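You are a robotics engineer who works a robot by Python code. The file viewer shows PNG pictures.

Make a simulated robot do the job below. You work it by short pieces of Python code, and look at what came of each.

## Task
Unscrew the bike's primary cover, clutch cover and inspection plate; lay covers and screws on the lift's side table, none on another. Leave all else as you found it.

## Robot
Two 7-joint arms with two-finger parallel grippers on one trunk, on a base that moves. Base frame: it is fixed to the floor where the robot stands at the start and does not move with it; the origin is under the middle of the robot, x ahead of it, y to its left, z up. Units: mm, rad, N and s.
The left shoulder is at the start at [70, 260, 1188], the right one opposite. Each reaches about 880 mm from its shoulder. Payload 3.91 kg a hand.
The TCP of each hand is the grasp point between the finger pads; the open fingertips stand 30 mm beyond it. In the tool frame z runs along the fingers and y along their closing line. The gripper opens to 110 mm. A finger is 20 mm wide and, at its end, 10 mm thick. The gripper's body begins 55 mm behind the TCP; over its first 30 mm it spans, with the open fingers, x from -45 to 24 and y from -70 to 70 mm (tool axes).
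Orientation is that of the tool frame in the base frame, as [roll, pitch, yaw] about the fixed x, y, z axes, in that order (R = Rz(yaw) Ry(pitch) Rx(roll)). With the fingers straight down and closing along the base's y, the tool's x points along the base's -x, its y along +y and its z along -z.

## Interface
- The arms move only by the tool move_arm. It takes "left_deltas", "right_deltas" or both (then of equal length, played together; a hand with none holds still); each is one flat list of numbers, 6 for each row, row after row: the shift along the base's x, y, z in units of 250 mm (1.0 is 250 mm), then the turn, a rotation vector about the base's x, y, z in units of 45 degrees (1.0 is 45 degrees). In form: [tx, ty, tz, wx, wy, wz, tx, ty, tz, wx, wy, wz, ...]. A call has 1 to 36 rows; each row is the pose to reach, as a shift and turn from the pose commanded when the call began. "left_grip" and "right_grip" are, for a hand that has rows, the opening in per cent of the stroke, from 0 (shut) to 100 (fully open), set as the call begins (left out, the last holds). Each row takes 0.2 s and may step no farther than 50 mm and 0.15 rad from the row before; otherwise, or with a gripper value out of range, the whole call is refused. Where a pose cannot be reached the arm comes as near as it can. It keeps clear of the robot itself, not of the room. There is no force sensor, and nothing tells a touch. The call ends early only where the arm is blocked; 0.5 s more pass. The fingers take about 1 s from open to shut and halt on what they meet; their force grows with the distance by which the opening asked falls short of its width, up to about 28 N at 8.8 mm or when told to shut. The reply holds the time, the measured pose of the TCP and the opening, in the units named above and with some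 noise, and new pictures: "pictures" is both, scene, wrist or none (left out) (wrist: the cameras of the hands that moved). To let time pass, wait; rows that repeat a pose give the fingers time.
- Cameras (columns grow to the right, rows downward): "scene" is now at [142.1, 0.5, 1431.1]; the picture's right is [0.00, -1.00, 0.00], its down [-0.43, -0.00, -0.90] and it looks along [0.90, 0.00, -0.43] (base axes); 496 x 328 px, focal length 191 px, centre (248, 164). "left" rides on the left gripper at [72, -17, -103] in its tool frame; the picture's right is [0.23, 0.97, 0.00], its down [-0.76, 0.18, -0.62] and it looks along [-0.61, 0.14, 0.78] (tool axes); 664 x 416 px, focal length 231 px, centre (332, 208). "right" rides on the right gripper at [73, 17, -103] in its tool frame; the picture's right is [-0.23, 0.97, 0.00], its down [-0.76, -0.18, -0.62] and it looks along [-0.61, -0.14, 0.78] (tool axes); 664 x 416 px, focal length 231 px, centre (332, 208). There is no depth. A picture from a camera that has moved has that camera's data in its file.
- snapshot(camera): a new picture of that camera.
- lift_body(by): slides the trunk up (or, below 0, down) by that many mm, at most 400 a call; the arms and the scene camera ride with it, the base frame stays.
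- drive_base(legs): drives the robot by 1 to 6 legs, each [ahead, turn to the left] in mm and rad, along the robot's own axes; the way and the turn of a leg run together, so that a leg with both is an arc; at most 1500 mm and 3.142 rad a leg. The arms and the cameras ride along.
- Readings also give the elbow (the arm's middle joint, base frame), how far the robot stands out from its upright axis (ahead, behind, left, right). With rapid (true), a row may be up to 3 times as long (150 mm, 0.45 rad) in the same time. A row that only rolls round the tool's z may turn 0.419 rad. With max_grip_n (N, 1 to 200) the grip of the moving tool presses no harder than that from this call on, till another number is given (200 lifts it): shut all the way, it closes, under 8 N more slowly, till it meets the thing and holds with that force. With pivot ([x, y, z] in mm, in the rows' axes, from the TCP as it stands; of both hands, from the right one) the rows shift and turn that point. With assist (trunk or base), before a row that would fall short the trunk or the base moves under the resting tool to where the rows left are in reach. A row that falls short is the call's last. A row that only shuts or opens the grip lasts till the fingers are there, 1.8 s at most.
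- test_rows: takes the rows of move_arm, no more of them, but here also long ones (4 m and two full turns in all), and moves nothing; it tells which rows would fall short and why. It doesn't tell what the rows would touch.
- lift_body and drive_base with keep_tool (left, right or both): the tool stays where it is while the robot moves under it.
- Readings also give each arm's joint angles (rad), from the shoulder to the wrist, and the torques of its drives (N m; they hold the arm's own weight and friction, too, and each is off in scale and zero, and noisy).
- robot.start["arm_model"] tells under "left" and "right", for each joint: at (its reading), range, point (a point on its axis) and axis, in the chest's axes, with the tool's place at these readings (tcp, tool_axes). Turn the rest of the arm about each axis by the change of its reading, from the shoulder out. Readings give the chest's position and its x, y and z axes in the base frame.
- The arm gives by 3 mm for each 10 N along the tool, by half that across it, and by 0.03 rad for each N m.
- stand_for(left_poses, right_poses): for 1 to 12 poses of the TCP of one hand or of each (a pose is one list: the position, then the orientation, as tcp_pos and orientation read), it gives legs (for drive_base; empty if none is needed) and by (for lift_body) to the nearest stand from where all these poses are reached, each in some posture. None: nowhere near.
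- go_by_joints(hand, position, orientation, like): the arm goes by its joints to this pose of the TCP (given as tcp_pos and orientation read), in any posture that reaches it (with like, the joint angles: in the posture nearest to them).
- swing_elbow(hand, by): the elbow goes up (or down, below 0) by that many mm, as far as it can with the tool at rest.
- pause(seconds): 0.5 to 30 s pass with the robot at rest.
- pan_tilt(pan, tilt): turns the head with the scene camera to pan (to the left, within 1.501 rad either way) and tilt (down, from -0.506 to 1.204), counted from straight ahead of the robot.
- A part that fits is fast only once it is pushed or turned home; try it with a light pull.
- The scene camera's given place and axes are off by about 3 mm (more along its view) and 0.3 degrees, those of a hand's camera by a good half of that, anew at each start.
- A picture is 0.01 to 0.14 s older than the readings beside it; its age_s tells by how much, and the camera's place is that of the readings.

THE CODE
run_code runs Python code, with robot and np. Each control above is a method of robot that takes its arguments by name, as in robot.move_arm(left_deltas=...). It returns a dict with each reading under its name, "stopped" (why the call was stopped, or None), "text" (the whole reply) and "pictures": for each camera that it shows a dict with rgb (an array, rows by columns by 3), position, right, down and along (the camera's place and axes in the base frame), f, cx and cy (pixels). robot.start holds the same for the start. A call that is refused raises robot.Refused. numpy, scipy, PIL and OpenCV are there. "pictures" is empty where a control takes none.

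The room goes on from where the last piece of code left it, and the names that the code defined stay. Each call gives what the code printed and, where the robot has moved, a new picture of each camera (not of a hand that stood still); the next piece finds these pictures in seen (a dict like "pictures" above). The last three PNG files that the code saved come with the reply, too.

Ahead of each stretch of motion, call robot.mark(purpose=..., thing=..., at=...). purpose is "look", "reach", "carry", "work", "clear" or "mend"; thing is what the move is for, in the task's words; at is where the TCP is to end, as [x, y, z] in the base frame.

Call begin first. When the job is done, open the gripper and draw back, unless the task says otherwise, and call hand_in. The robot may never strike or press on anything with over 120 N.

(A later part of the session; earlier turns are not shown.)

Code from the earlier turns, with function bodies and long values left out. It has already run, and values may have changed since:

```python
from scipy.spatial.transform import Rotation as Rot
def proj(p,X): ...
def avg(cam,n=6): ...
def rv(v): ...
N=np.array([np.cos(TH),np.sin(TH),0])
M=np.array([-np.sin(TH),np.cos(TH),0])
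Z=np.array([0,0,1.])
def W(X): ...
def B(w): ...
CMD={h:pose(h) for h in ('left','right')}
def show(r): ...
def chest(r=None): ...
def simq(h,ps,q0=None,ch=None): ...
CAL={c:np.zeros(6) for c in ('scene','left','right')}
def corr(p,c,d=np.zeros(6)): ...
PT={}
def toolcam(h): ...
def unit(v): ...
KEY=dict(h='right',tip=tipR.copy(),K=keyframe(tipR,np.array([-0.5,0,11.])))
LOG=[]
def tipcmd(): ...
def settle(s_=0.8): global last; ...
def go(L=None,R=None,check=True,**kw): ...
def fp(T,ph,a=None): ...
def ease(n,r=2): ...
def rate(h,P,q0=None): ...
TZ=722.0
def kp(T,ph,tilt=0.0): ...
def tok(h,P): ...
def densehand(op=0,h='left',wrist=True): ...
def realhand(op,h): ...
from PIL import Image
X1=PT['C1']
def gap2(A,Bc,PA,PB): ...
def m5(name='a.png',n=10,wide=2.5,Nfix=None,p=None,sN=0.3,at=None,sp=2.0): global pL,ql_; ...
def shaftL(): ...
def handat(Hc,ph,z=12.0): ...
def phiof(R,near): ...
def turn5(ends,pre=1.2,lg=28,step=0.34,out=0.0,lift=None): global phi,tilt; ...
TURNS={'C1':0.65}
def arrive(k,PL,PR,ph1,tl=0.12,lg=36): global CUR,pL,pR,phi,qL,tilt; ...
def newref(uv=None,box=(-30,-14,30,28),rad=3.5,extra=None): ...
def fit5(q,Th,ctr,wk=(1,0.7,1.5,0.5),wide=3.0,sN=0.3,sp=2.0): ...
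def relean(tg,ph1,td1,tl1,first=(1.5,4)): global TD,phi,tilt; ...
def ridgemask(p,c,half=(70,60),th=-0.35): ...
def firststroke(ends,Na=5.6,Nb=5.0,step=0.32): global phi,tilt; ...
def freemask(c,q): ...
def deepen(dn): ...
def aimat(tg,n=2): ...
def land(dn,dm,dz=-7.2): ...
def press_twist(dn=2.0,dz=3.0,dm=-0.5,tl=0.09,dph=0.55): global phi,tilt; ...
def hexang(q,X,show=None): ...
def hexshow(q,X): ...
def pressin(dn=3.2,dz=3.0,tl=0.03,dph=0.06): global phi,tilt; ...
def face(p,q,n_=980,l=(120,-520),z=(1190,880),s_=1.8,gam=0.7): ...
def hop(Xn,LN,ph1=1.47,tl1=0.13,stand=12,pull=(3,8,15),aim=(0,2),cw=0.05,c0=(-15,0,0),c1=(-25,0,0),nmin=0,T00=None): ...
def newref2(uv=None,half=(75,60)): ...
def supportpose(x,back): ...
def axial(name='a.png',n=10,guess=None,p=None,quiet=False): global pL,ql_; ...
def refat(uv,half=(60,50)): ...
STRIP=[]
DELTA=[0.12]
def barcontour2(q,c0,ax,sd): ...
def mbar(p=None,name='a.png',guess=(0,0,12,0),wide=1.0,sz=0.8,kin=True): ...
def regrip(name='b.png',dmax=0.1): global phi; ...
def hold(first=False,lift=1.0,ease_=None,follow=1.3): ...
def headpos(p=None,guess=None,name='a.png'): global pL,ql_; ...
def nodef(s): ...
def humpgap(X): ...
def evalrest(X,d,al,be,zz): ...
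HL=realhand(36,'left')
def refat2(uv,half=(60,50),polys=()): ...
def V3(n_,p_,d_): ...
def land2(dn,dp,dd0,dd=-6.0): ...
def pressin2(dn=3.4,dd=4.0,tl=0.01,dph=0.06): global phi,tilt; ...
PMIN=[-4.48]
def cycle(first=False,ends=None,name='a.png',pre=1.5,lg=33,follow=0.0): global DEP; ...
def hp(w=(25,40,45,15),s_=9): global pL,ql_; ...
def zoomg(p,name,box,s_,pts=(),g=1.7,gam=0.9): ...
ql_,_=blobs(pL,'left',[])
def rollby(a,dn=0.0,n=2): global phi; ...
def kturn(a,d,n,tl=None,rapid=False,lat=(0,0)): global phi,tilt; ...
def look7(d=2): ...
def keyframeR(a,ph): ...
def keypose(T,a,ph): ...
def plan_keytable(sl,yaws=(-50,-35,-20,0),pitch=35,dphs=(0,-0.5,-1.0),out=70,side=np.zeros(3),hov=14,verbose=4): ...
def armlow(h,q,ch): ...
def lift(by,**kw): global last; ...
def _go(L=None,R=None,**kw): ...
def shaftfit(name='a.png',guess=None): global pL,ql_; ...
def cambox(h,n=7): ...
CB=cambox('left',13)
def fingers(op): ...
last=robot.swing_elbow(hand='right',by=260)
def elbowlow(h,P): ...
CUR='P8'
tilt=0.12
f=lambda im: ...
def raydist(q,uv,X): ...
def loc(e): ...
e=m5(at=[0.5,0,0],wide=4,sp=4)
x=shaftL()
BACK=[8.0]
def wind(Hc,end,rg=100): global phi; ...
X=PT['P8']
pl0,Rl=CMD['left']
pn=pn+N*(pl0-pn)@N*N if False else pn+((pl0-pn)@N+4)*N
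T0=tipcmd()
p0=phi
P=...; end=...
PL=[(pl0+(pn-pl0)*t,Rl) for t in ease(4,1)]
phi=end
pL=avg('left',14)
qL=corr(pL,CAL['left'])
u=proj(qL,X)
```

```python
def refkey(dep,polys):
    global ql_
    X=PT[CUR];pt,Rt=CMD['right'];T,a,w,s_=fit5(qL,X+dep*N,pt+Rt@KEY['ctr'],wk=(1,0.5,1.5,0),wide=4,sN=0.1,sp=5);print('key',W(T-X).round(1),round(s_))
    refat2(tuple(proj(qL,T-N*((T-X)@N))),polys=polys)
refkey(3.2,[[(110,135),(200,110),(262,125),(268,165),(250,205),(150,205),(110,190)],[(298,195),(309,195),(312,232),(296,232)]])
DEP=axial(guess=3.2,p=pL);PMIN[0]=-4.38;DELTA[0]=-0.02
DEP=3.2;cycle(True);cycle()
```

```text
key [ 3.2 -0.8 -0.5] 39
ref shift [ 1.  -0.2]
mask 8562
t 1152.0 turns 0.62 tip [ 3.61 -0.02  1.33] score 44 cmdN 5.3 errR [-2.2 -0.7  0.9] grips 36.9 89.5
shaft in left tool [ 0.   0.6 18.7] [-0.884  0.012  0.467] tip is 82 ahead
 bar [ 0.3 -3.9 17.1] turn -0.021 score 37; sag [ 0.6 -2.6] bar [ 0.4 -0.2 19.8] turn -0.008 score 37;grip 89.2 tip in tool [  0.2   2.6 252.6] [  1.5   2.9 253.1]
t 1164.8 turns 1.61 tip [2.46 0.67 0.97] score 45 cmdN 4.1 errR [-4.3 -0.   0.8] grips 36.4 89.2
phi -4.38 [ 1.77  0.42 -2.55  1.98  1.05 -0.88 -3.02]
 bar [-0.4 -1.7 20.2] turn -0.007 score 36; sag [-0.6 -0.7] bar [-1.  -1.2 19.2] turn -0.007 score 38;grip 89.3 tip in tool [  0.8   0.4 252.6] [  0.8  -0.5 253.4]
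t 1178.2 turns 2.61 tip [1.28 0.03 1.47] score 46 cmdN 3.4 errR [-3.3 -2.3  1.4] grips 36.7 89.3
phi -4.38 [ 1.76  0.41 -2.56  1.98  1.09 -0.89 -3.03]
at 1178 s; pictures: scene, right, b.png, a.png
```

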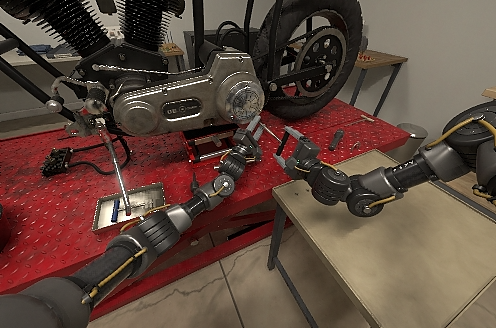

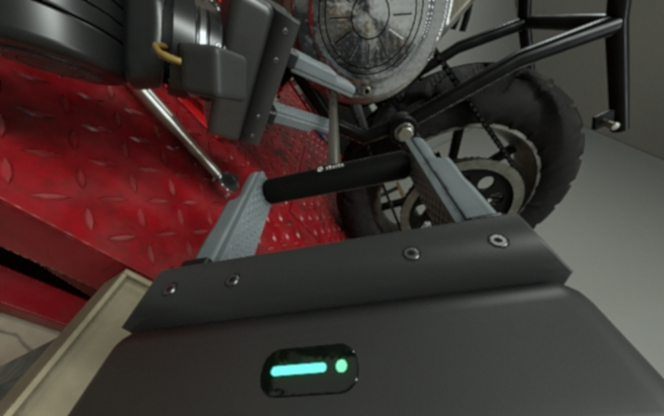

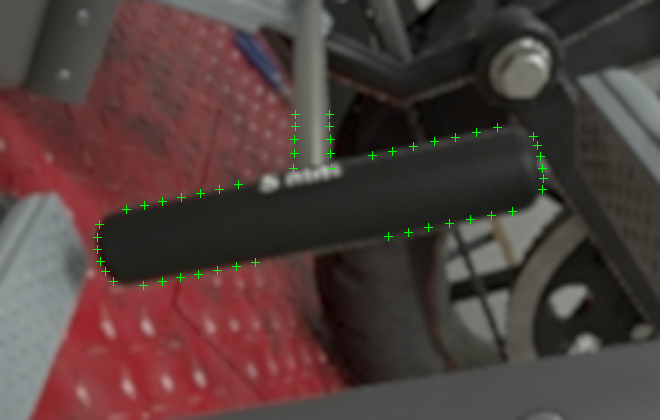

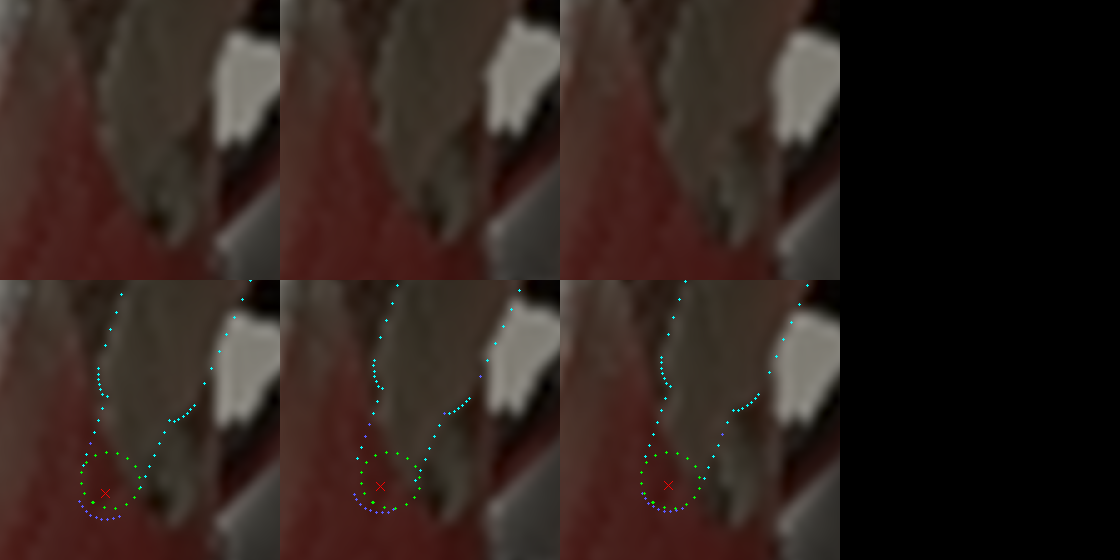

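```python
cycle(pre=1.2);cycle(pre=1.2)
```

```text
bar [-1.7 -0.7 21.8] turn -0.007 score 39; sag [-0.8  0.4] bar [-1.  -1.3 19.9] turn 0.002 score 39;grip 89.3 tip in tool [  0.7  -0.6 252.6] [  2.4   1.1 253.1]
t 1191.6 turns 3.61 tip [-0.11 -0.08  2.25] score 43 cmdN 1.9 errR [-3.4 -2.7  1.9] grips 36.8 89.3
phi -4.38 [ 1.76  0.41 -2.56  1.98  1.08 -0.89 -3.03]
 bar [-2.8 -2.7 21.6] turn 0.014 score 36; sag [-1.3 -2. ] bar [-0.4 -1.8 20.4] turn -0.009 score 38;grip 89.0 tip in tool [  1.9   1.4 252.6] [  2.2   0.9 254. ]
t 1204.5 turns 4.61 tip [-2.02  0.56  1.48] score 44 cmdN 0.5 errR [-2.8 -2.4  2.2] grips 36.8 89.0
phi -4.38 [ 1.77  0.42 -2.56  1.99  1.06 -0.89 -3.02]
at 1204 s; pictures: scene, b.png, a.png
```

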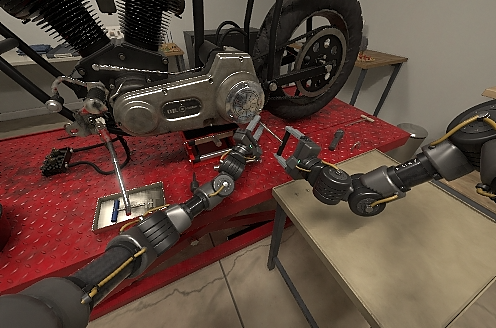

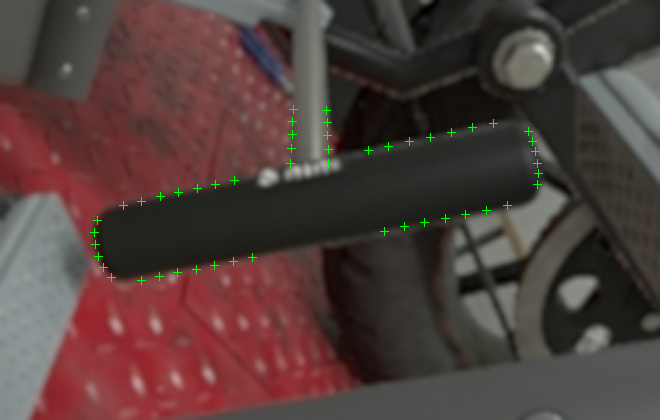

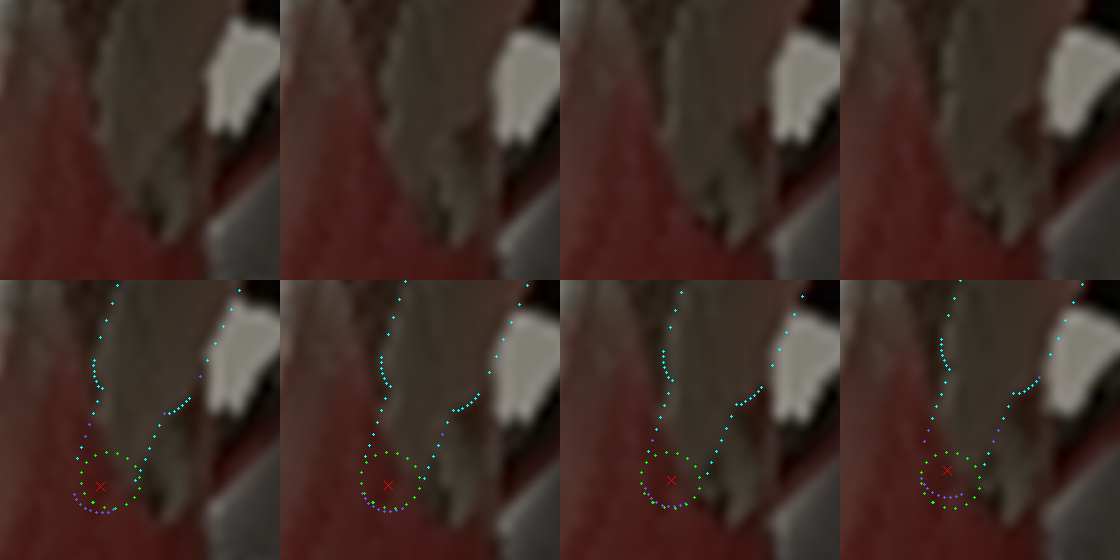

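```python
assert 88<last['right_gripper_width']<91 and abs(LOG[-1]['T']@N-PT[CUR]@N+1.2)<2.2
cycle(pre=1.3);cycle(pre=1.3)
```

```text
bar [-1.5 -1.1 20.2] turn -0.001 score 40; sag [-1.  -0.2] bar [-1.9 -2.4 19.6] turn -0.003 score 37;grip 89.4 tip in tool [  1.   -0.2 252.6] [  1.4  -1.2 253.1]
TEXT: ['right hand out of reach, approached as far as the arm can: row 21 (row 21: joint 3, 7 at its end (1 is at the shoulder); short by 1.0 mm and 0.052 rad)']
t=1217.5 stopped=None
 left W=[ 895.3 -383.7  927.5] err=[-1.8 -1.3  0.5] rot=[ 0.005 -0.007  0.001] grip=36.6 q=[ 0.85  0.06 -0.93  1.07  0.42  0.19  2.49]
 right W=[ 728.7 -397.9  938.1] err=[0. 0. 0.] rot=[0. 0. 0.] grip=89.4 q=[ 1.76  0.41 -2.56  2.    1.11 -0.9  -3.01]
Traceback (most recent call last):
  File "code459", line 7, in cycle
    turn5(ends or [e0,e0+0.05,e0+0.1,e0+0.15,phi-np.pi],pre=pre,lg=lg,out=0.6);settle(0.5);DEP=axial(name,guess=DEP-1.3);print('phi %.2f'%phi,np.round(last['right_joint angles'],2))
    ~~~~~^^^^^^^^^^^^^^^^^^^^^^^^^^^^^^^^^^^^^^^^^^^^^^^^^^^^^^^^^^^^^^^^^^^^^
  File "code381", line 17, in turn5
    go(R=P,L=[CMD['left']] if lg is not None else None,lg=lg,rapid=True,quiet=True);phi=end;tilt=0.0;TURNS[CUR]=TURNS.get(CUR,0)+(ph0-end)/2/np.pi
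    ~~^^^^^^^^^^^^^^^^^^^^^^^^^^^^^^^^^^^^^^^^^^^^^^^^^^^^^^^^^^^^^^^^^^^^^^^^^^^^^
  File "code134", line 12, in go
    return _go(L=L,R=R,**kw)
  File "code521", line 7, in _go
    show(r);raise RuntimeError('fell short')
            ^^^^^^^^^^^^^^^^^^^^^^^^^^^^^^^^
RuntimeError: fell short
at 1218 s; pictures: scene, right, b.png
```

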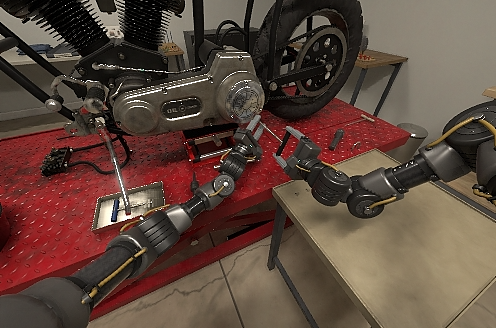

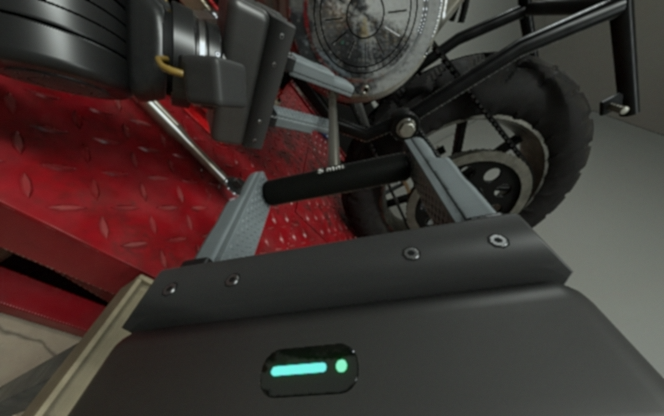

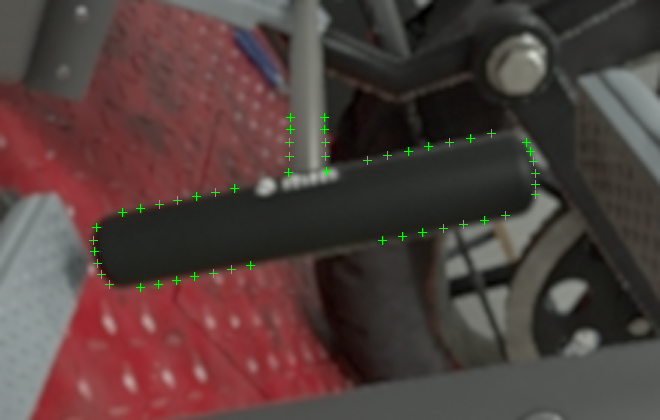

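```python
X=PT[CUR];pe,Re=kp(X-1.3*N,-4.38,0);CMD['right']=(pe,rv(Re[:,2]*0.052)@Re);phi=-4.33;tilt=0;TURNS[CUR]+=0.99;settle(0.5);show(last);DEP=axial(guess=-3.2);PMIN[0]=-4.3
cycle(pre=1.3)
```

```text
t=1218.0 stopped=None
 left W=[ 895.1 -383.5  927.7] err=[-2.  -1.1  0.7] rot=[ 0.005 -0.007  0.001] grip=36.6 q=[ 0.85  0.06 -0.93  1.07  0.42  0.19  2.49]
 right W=[ 728.8 -398.   938.2] err=[-1.3 -1.9  2.1] rot=[0.001 0.007 0.009] grip=89.4 q=[ 1.76  0.41 -2.56  1.99  1.11 -0.9  -3.  ]
t 1218.0 turns 5.60 tip [-2.64  0.44  1.86] score 42 cmdN -1.3 errR [-1.3 -1.9  2.1] grips 36.6 89.4
 bar [-2.8 -3.5 18. ] turn -0.005 score 38; sag [ 0.1 -2.5] bar [ 0.  -1.2 19.4] turn -0.013 score 39;grip 89.2 tip in tool [  0.8   2.3 252.6] [  1.2   2.6 254.9]
t 1231.3 turns 6.60 tip [-3.98  0.44  0.9 ] score 42 cmdN -1.9 errR [-3.1 -0.4 -0.6] grips 36.4 89.2
phi -4.30 [ 1.68  0.51 -2.39  2.    0.95 -0.85 -3.02]
at 1231 s; pictures: scene, b.png, a.png
```

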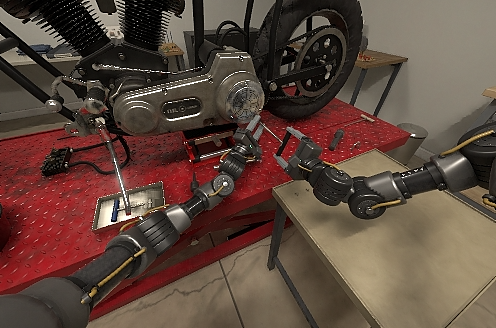

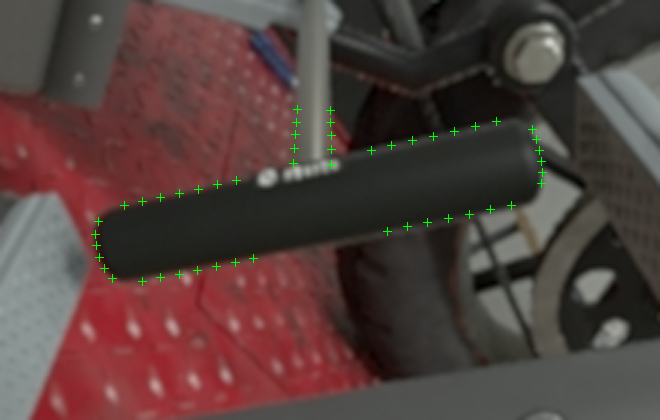

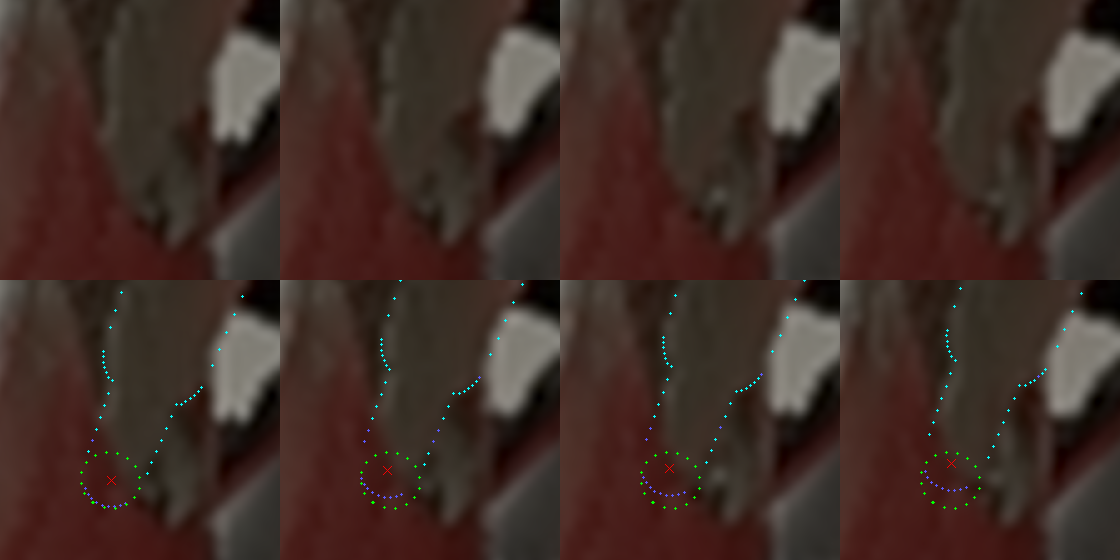

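```python
cycle(pre=1.2)
```

```text
bar [ 0.  -0.8 19.6] turn -0.019 score 39; sag [-0.2  0.4] bar [-1.2 -0.3 20. ] turn -0.013 score 39;grip 89.2 tip in tool [  0.   -0.5 252.6] [ -1.8   0.4 253. ]
t 1245.3 turns 7.59 tip [-6.04  0.23 -0.3 ] score 43 cmdN -3.4 errR [-2.5 -0.8  1.4] grips 36.8 89.2
phi -4.30 [ 1.71  0.47 -2.47  2.    1.05 -0.86 -3.03]
at 1245 s; pictures: scene, b.png, a.png
```

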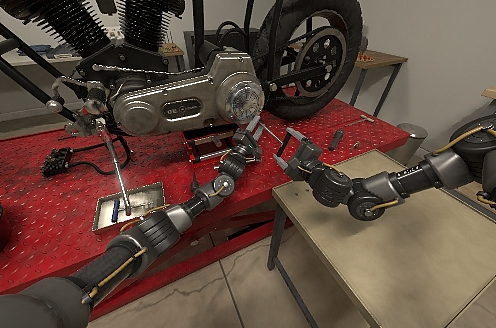

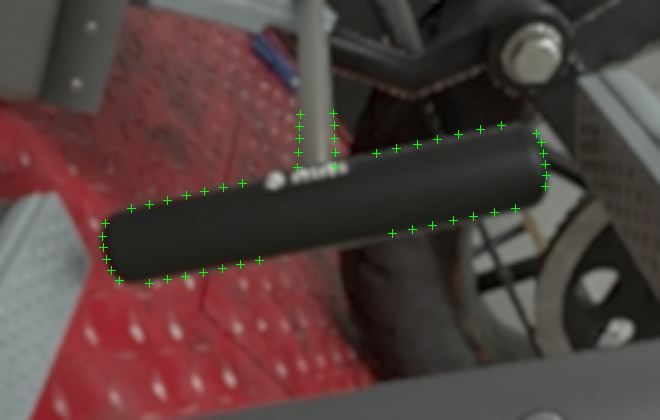

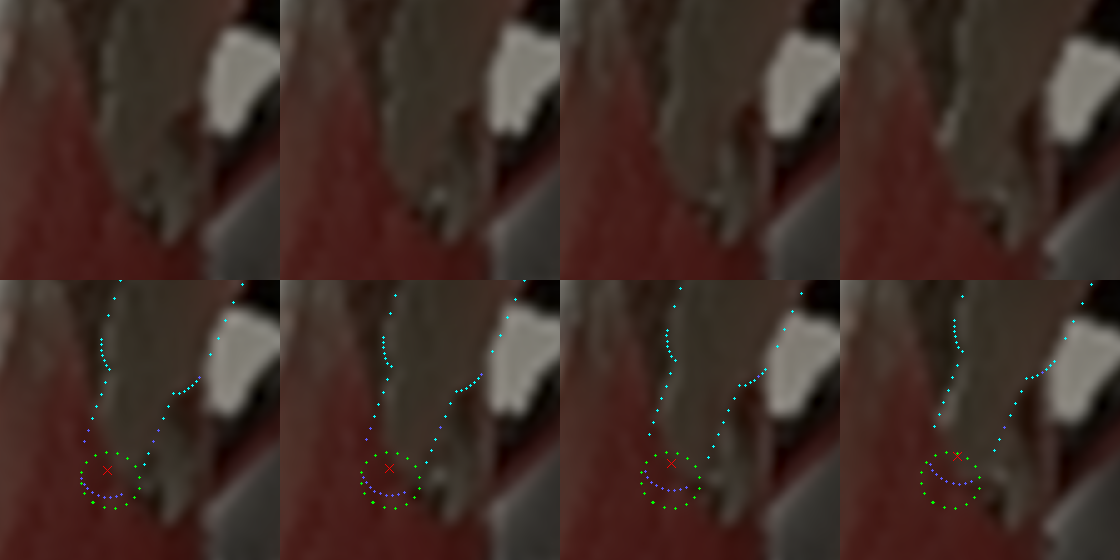

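```python
hold(False,follow=0.0);regrip();ph_a=phi
turn5([phi-0.25],pre=0.6,lg=33,out=0.0,step=0.14);settle(0.5);c_,t_=mbar(None,None,guess=(0,-1,19,DELTA[0]*45),wide=0.8);print(last['right_joint torques'][6])
assert abs(t_-DELTA[0])<0.05
kturn(-4.3,-1.0,15,rapid=True);TURNS[CUR]+=4.3/6.283;DEP=axial(guess=-6.5)
```

```text
bar [-2.5  0.1 17.2] turn -0.013 score 38; sag [-1.8  0.7] bar [-0.9 -1.3 19.7] turn -0.029 score 39;grip 89.7 tip in tool [  1.3  -1.4 252.6] [  1.9   0.5 253.4]
 bar [-0.8 -1.  20. ] turn -0.031 score 40;0.27
phi -2.58 tip [-6.4  0.   0. ] tq7 0.24 grip 89.7 err [-0.2 -1.4  0.5] [-0.004 -0.003  0.005]
t 1259.7 turns 8.32 tip [-5.33  0.8  -0.28] score 41 cmdN -6.4 errR [-0.2 -1.4  0.5] grips 36.5 89.7
at 1260 s; pictures: scene, right, b.png, a.png
```

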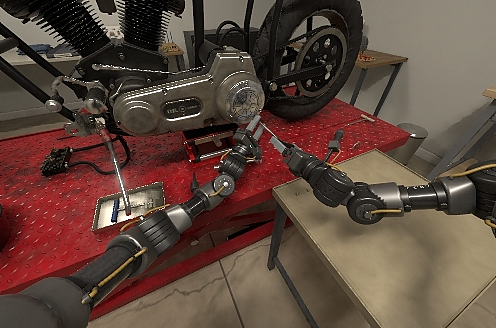

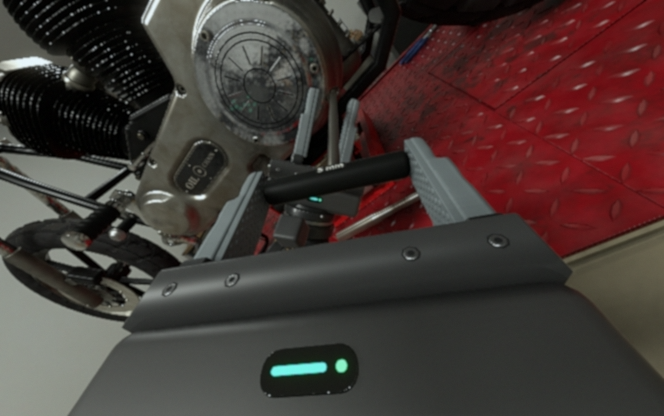

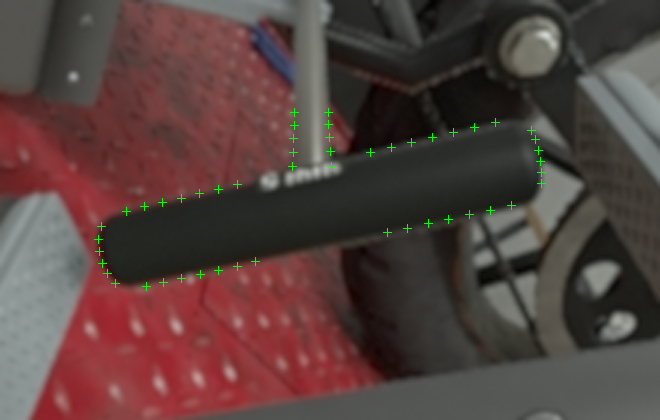

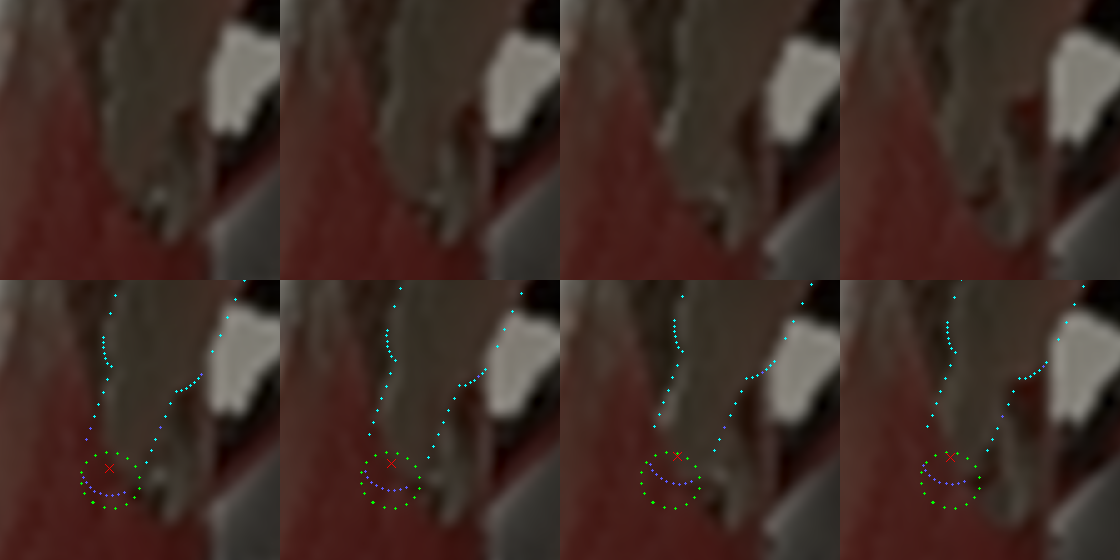

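```python
robot.mark(purpose='work',thing='primary cover screw: draw it out on the key',at=[float(x) for x in CMD['right'][0]-40*N])
def look8(d=0.5):
    hp();u=proj(ql_,PT[CUR]);box=(int(u[0])-15,int(u[1])-36,int(u[0])+33,int(u[1])+10);zoomg(pL,'b.png',box,20,pts=[proj(ql_,PT[CUR]+d*N) for d in (0,-10,-20,-30,-40,-50)],g=2.2);return m5(p=pL,at=[(tipcmd()-PT[CUR])@N+d,*W(tipcmd()-PT[CUR])[1:]*0.7],wide=4,sp=4,sN=0.5,name=None)
STRIP.clear();TD=unit(Z+0.5*M)
kturn(-0.7,-3.0,5,tl=0.02,lat=(-1.8,-2.6));e=look8()
```

```text
Traceback (most recent call last):
  File "code505", line 4, in kturn
    go(R=[kp(T0+B([d,*lat])*t,phi+a*t,tilt+(tl-tilt)*t) for t in (ease(n,1) if n>3 else np.linspace(0,1,n+1)[1:])],quiet=True,rapid=rapid);phi+=a;tilt=tl;settle(0.5)
    ~~^^^^^^^^^^^^^^^^^^^^^^^^^^^^^^^^^^^^^^^^^^^^^^^^^^^^^^^^^^^^^^^^^^^^^^^^^^^^^^^^^^^^^^^^^^^^^^^^^^^^^^^^^^^^^^^^^^^^^^^^^^^^^^^^^^^^
  File "code134", line 12, in go
    return _go(L=L,R=R,**kw)
  File "code521", line 3, in _go
    r=_go0(L=L,R=R,**kw)
  File "code91", line 15, in go
    r=robot.move_arm(**a,**kw);last=r
Refused: row 2 steps farther than a row can; nothing moved
at 1260 s; pictures: scene
```

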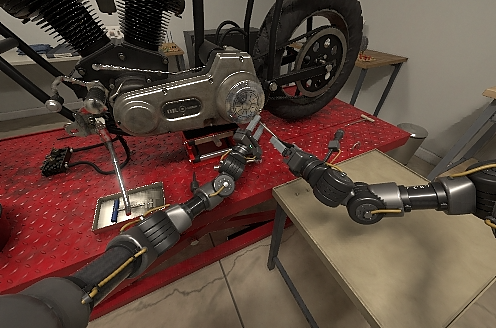

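```python
kturn(-0.7,-3.0,6,tl=0.02,lat=(-1.8,-2.6));e=look8()
```

```text
phi -3.28 tip [-9.4 -1.8 -2.6] tq7 0.24 grip 89.7 err [ 0.3 -3.4  1.2] [-0.004  0.001  0.013]
[-9.4 -1.8 -2.6] [ 0.3 -3.4  1.2]
t 1261.9 phi -3.28 tip [-8.96 -1.43 -0.83] cmd [-9.4 -1.8 -2.6] axis [0.01  0.025] score 43 err [ 0.3 -3.4  1.2] scale 0.13 tq [16.07, -0.37, 5.88, 0.8, 3.08, 0.37, 0.24]
at 1262 s; pictures: scene, right, a.png, b.png
```

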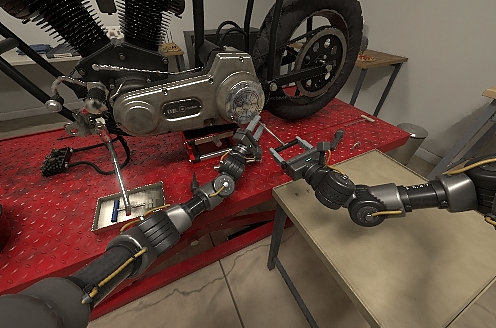

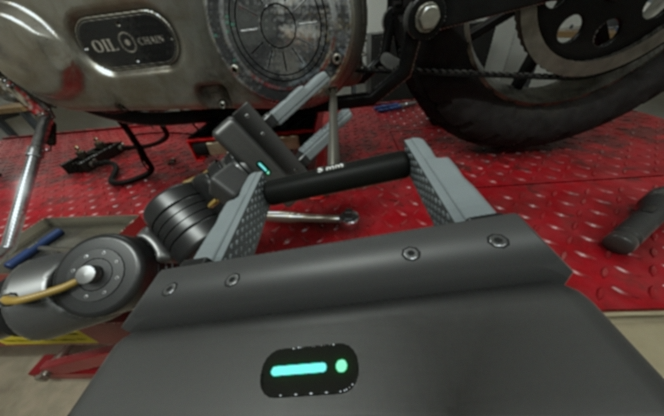

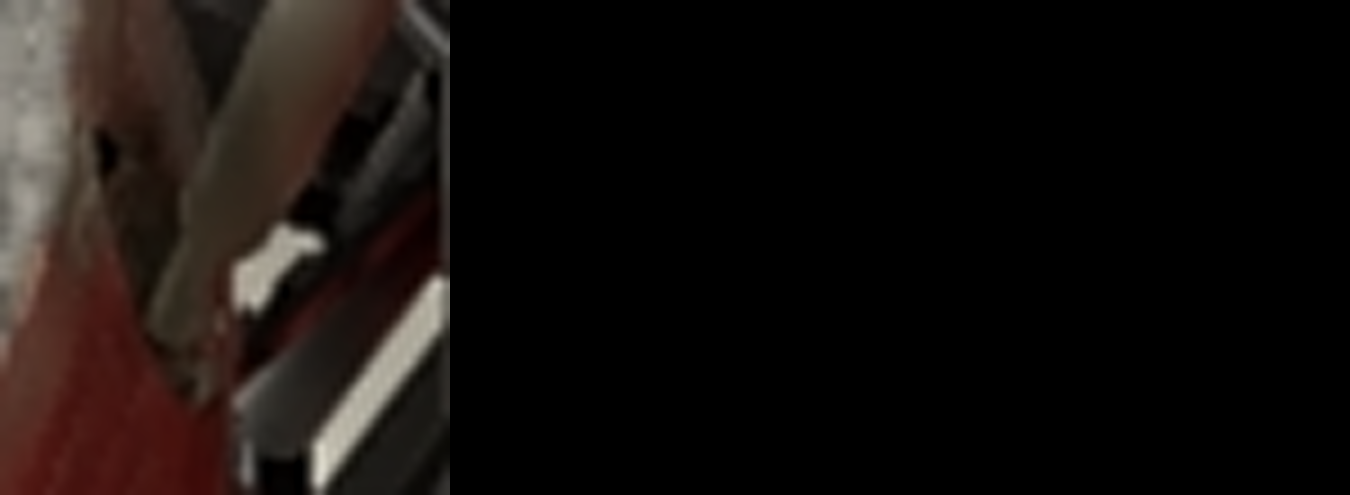

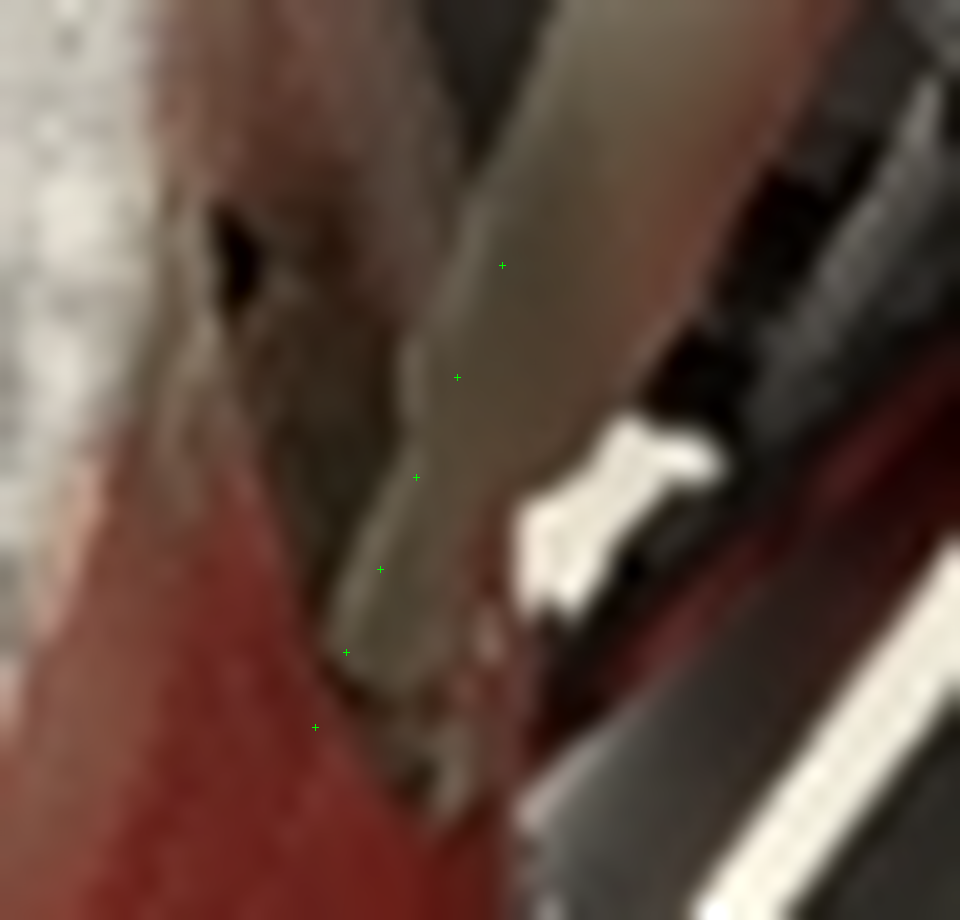

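```python
kturn(2.7,-5.0,10,tl=0.05,rapid=True,lat=(-0.2,-0.9));e=look8()
pR=avg('right',20);qR=corr(pR,CAL['right']);u=proj(qR,PT[CUR]);zoomg(pR,'c.png',(int(u[0])-20,int(u[1])-18,int(u[0])+20,int(u[1])+22),18,pts=[u,proj(qR,tipcmd())],g=1.8)
```

```text
phi -0.58 tip [-14.4  -2.   -3.5] tq7 0.23 grip 89.7 err [-0.2 -1.2  0.4] [-0.003 -0.    -0.003]
[-14.4  -2.   -3.5] [-0.2 -1.2  0.4]
t 1264.9 phi -0.58 tip [-14.    -3.36  -0.86] cmd [-14.4  -2.   -3.5] axis [0.017 0.058] score 35 err [-0.2 -1.2  0.4] scale 0.18 tq [15.61, 0.61, 6.69, 2.02, 3.22, 0.57, 0.23]
at 1265 s; pictures: scene, right, a.png, b.png, c.png
```

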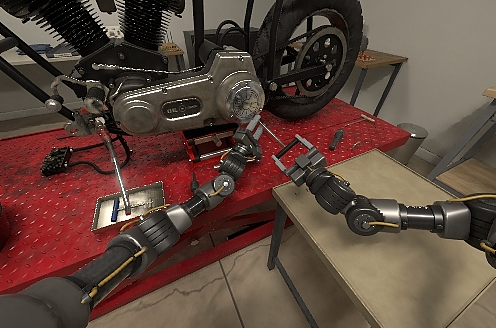

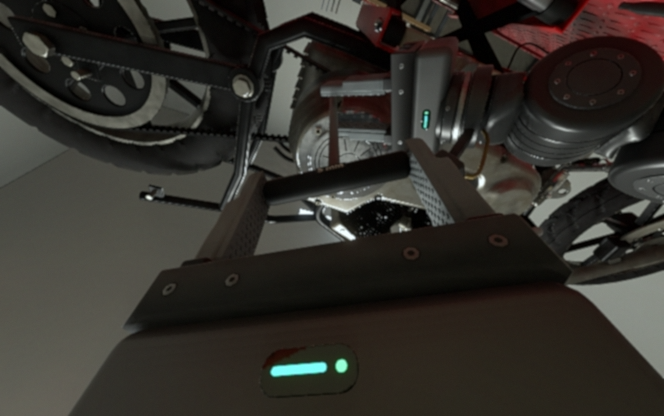

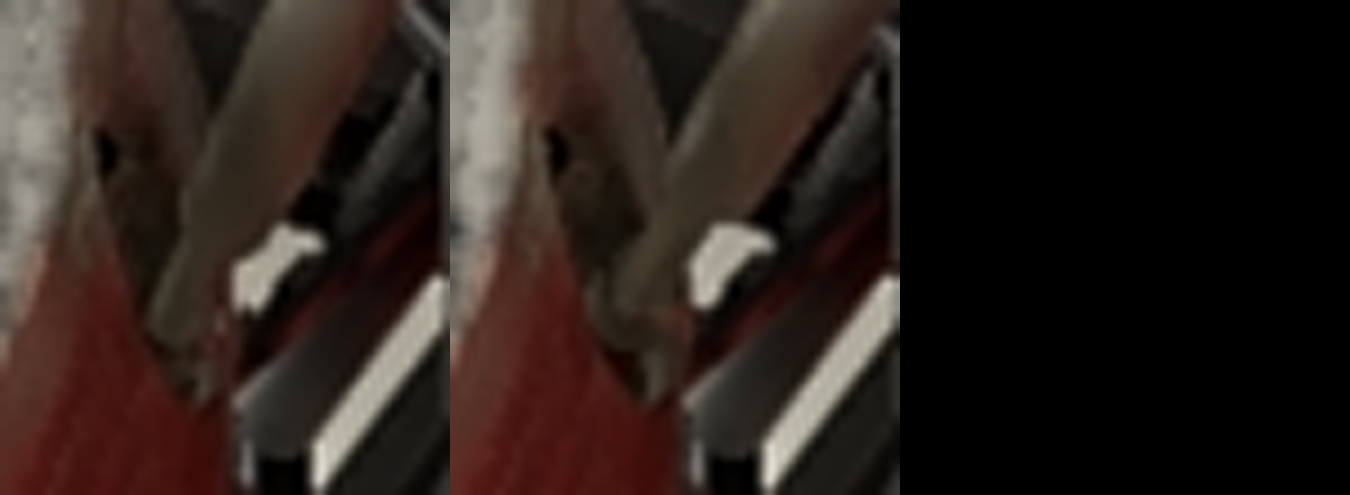

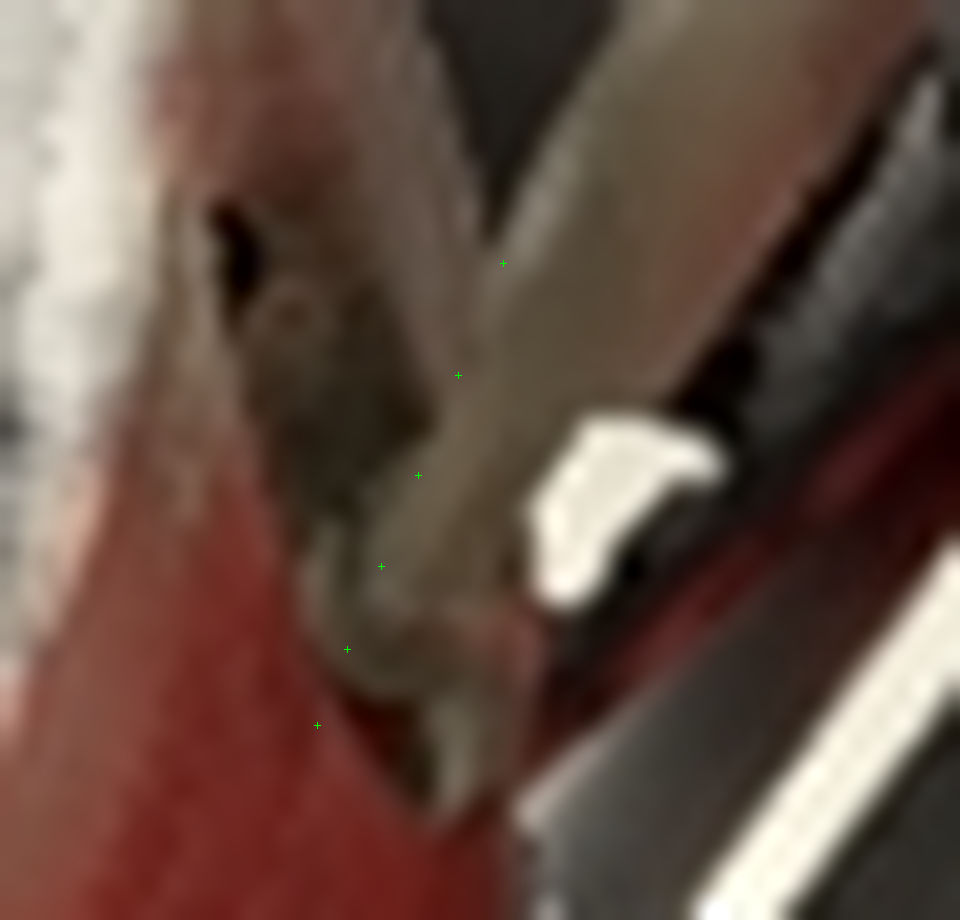

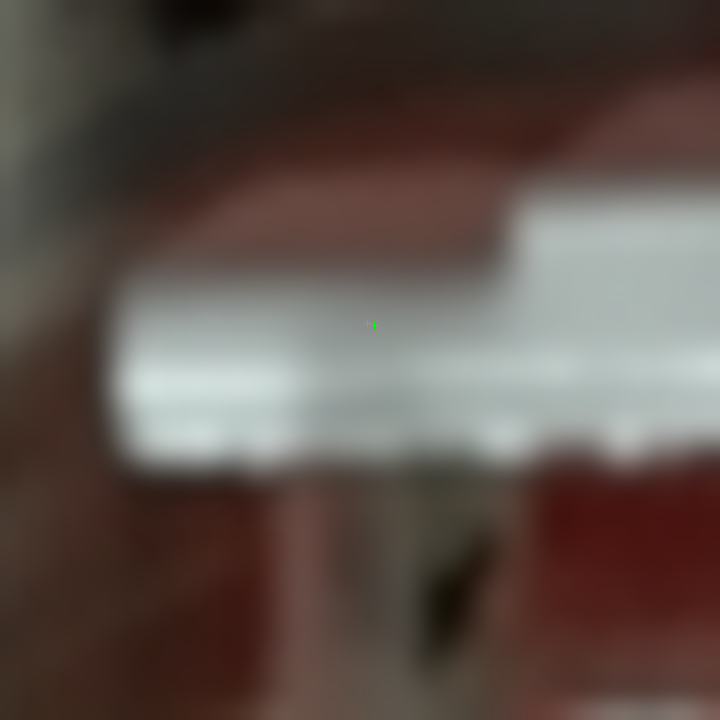

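```python
def engshow(name='b.png',g=2.2):
    L_=LOG[-1];T,a=L_['T'],L_['a'];u=proj(ql_,T);box=(int(u[0])-11,int(u[1])-14,int(u[0])+11,int(u[1])+14);e1=unit(np.cross(a,Z));e2=np.cross(a,e1)
    ims=[zoomg(pL,None,box,14,g=g)]+[zoomg(pL,None,box,14,g=g,pts=[proj(ql_,T-d*a+5*(np.cos(t)*e1+np.sin(t)*e2)) for t in np.arange(0,6.28,0.39)]) for d in (0,2.3,4.6)]
    Image.fromarray(np.hstack(ims)).save(name)
pL=avg('left',30);e=m5(p=pL,at=[-14,-3,-1],wide=2,sp=4,sN=0.3,name='a.png');engshow()
```

```text
t 1264.9 phi -0.58 tip [-14.01  -3.36  -0.87] cmd [-14.4  -2.   -3.5] axis [0.017 0.058] score 35 err [-0.2 -1.2  0.4] scale 0.18 tq [15.61, 0.61, 6.69, 2.02, 3.22, 0.57, 0.23]
at 1265 s; pictures: a.png, b.png
```

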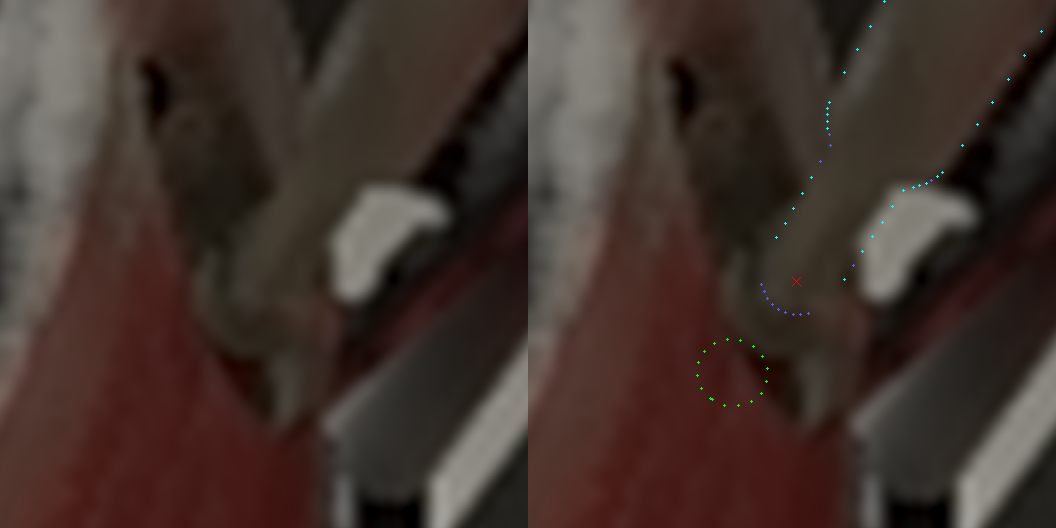

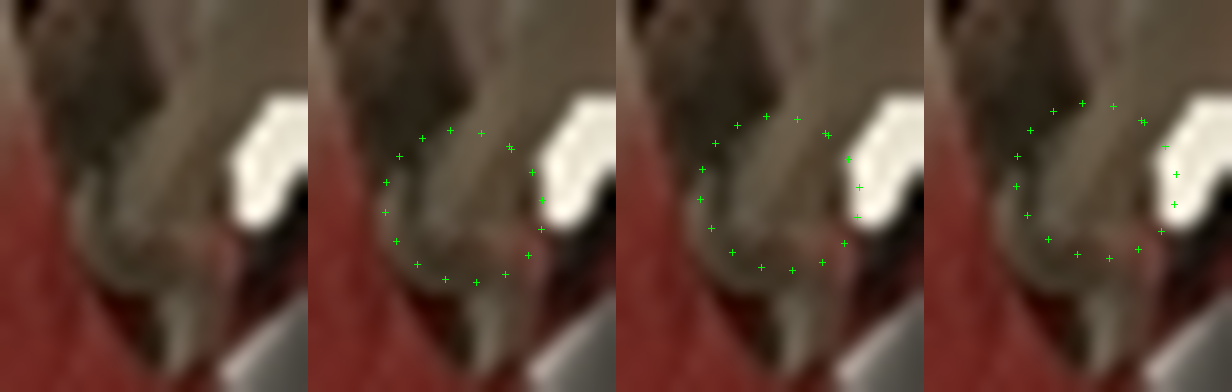

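```python
kturn(1.3,-9.0,7,tl=0.10,rapid=True,lat=(0.8,-0.8));e=look8();engshow('c.png')
```

```text
phi 0.72 tip [-23.4  -1.2  -4.3] tq7 0.24 grip 89.7 err [ 0.5 -1.1  2. ] [-0.001  0.01  -0.009]
[-23.4  -1.2  -4.3] [ 0.5 -1.1  2. ]
t 1267.2 phi 0.72 tip [-22.99  -4.58  -3.66] cmd [-23.4  -1.2  -4.3] axis [0.029 0.088] score 32 err [ 0.5 -1.1  2. ] scale 0.17 tq [14.38, 0.84, 6.25, 3.2, 2.83, 0.62, 0.24]
at 1267 s; pictures: scene, right, a.png, b.png, c.png
```

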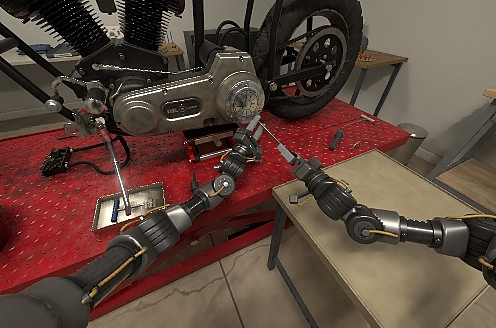

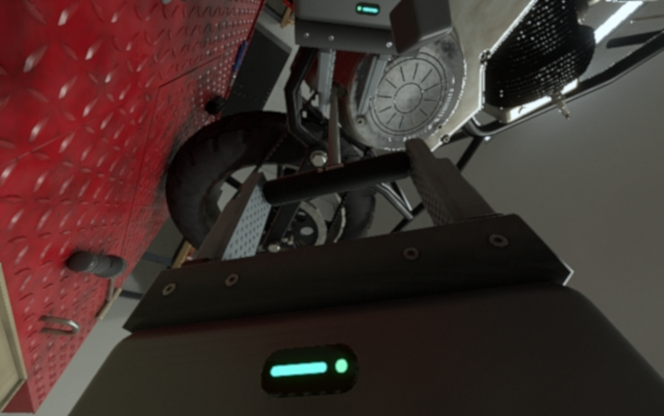

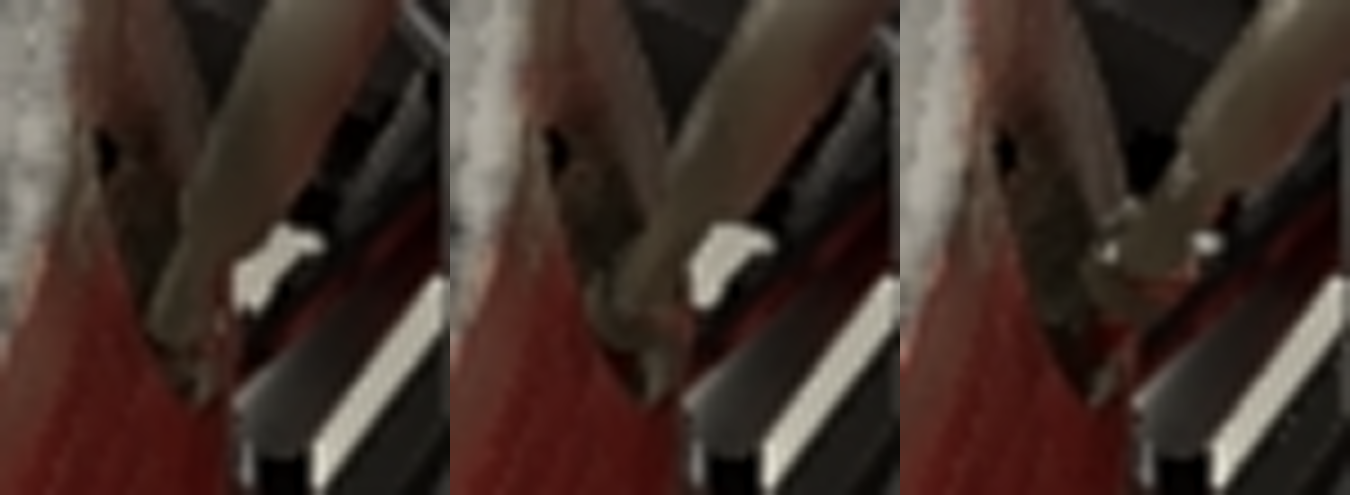

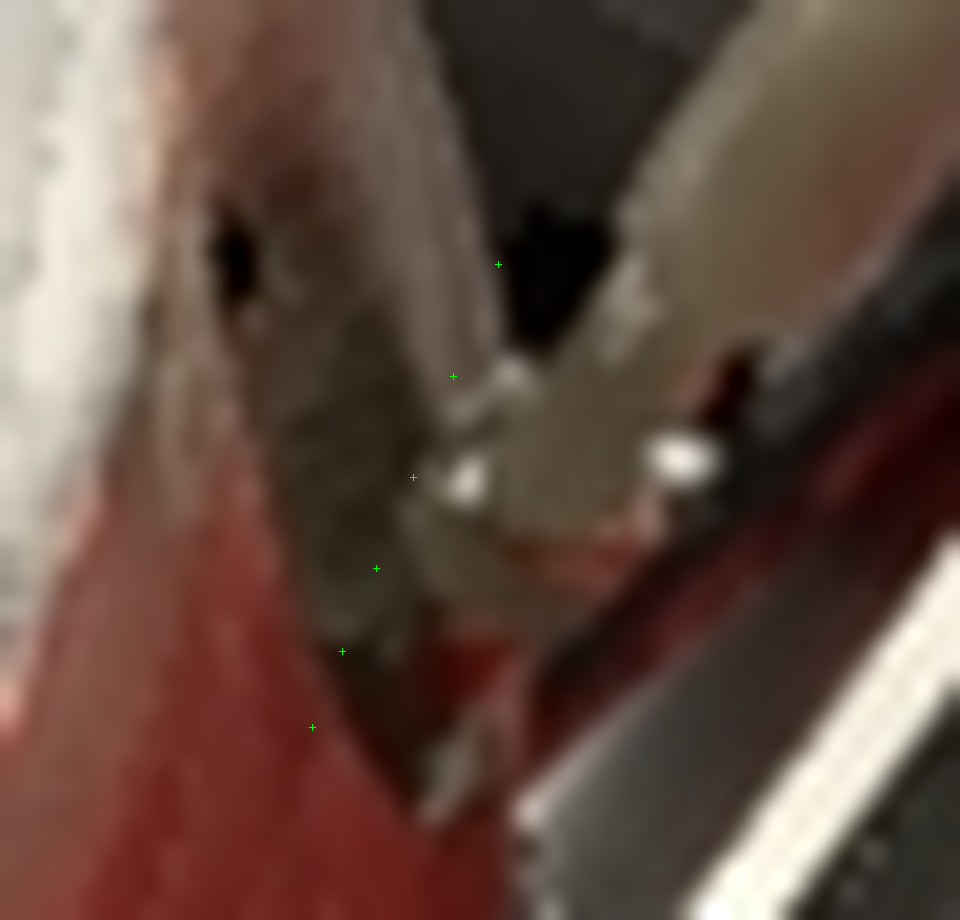

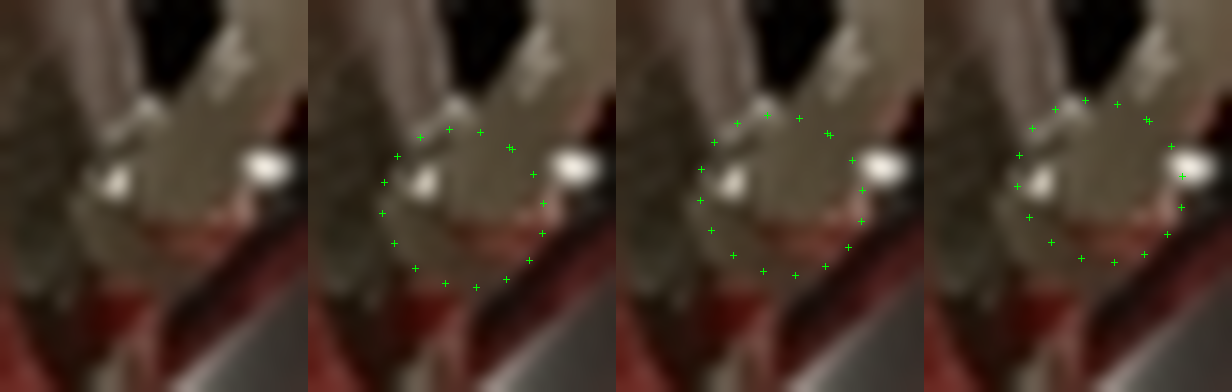

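```python
T0=tipcmd();P=[];d=unit(B([-1,-0.12,-0.12]));l0=tilt*TD;l1=0.21*Z+0.10*M
for s_,u in ((0.3,0.15),(1,0.5),(2.5,0.85),(5,1),(9,1),(15,1),(24,1),(35,1),(47,1),(58,1),(65,1),(68,1)):
    l=l0+(l1-l0)*u;TD=unit(l);P.append(kp(T0+s_*d+B([0,1.0,0.5])*u,phi,np.linalg.norm(l)))
tilt=np.linalg.norm(l1);KS=np.array([KEY['ctr']+(KEY['tip']-KEY['ctr'])*t for t in np.linspace(0,1.14,120)])
print(gap2(densehand(75,'left'),KS,[CMD['left']],P),gap2(CB,fingers(90),[CMD['left']],P),elbowlow('right',P),min(W(p+realhand(90,'right')@R.T)[:,2].min() for p,R in P)-TZ,armlow('right',simq('right',P)[-1][0],chest())[3:])
go(L=[CMD['left']],R=P,lg=68,quiet=True);settle(0.5)
pL=avg('left',12);qL=corr(pL,CAL['left']);u=proj(qL,tipcmd());zoomg(pL,'b.png',(int(u[0])-45,int(u[1])-40,int(u[0])+45,int(u[1])+60),9,pts=[u],g=1.5)
```

```text
[28, 26, 24, 24, 24, 24, 24, 25, 25, 26, 26, 26] [49, 50, 51, 54, 57, 63, 71, 81, 92, 102, 108, 111] 893.3697034185036 49.959624324166384 [[ 230. -607.  894.]
 [ 393. -467.  801.]
 [ 463. -448.  829.]
 [ 517. -443.  841.]]
at 1271 s; pictures: scene, right, left, b.png
```

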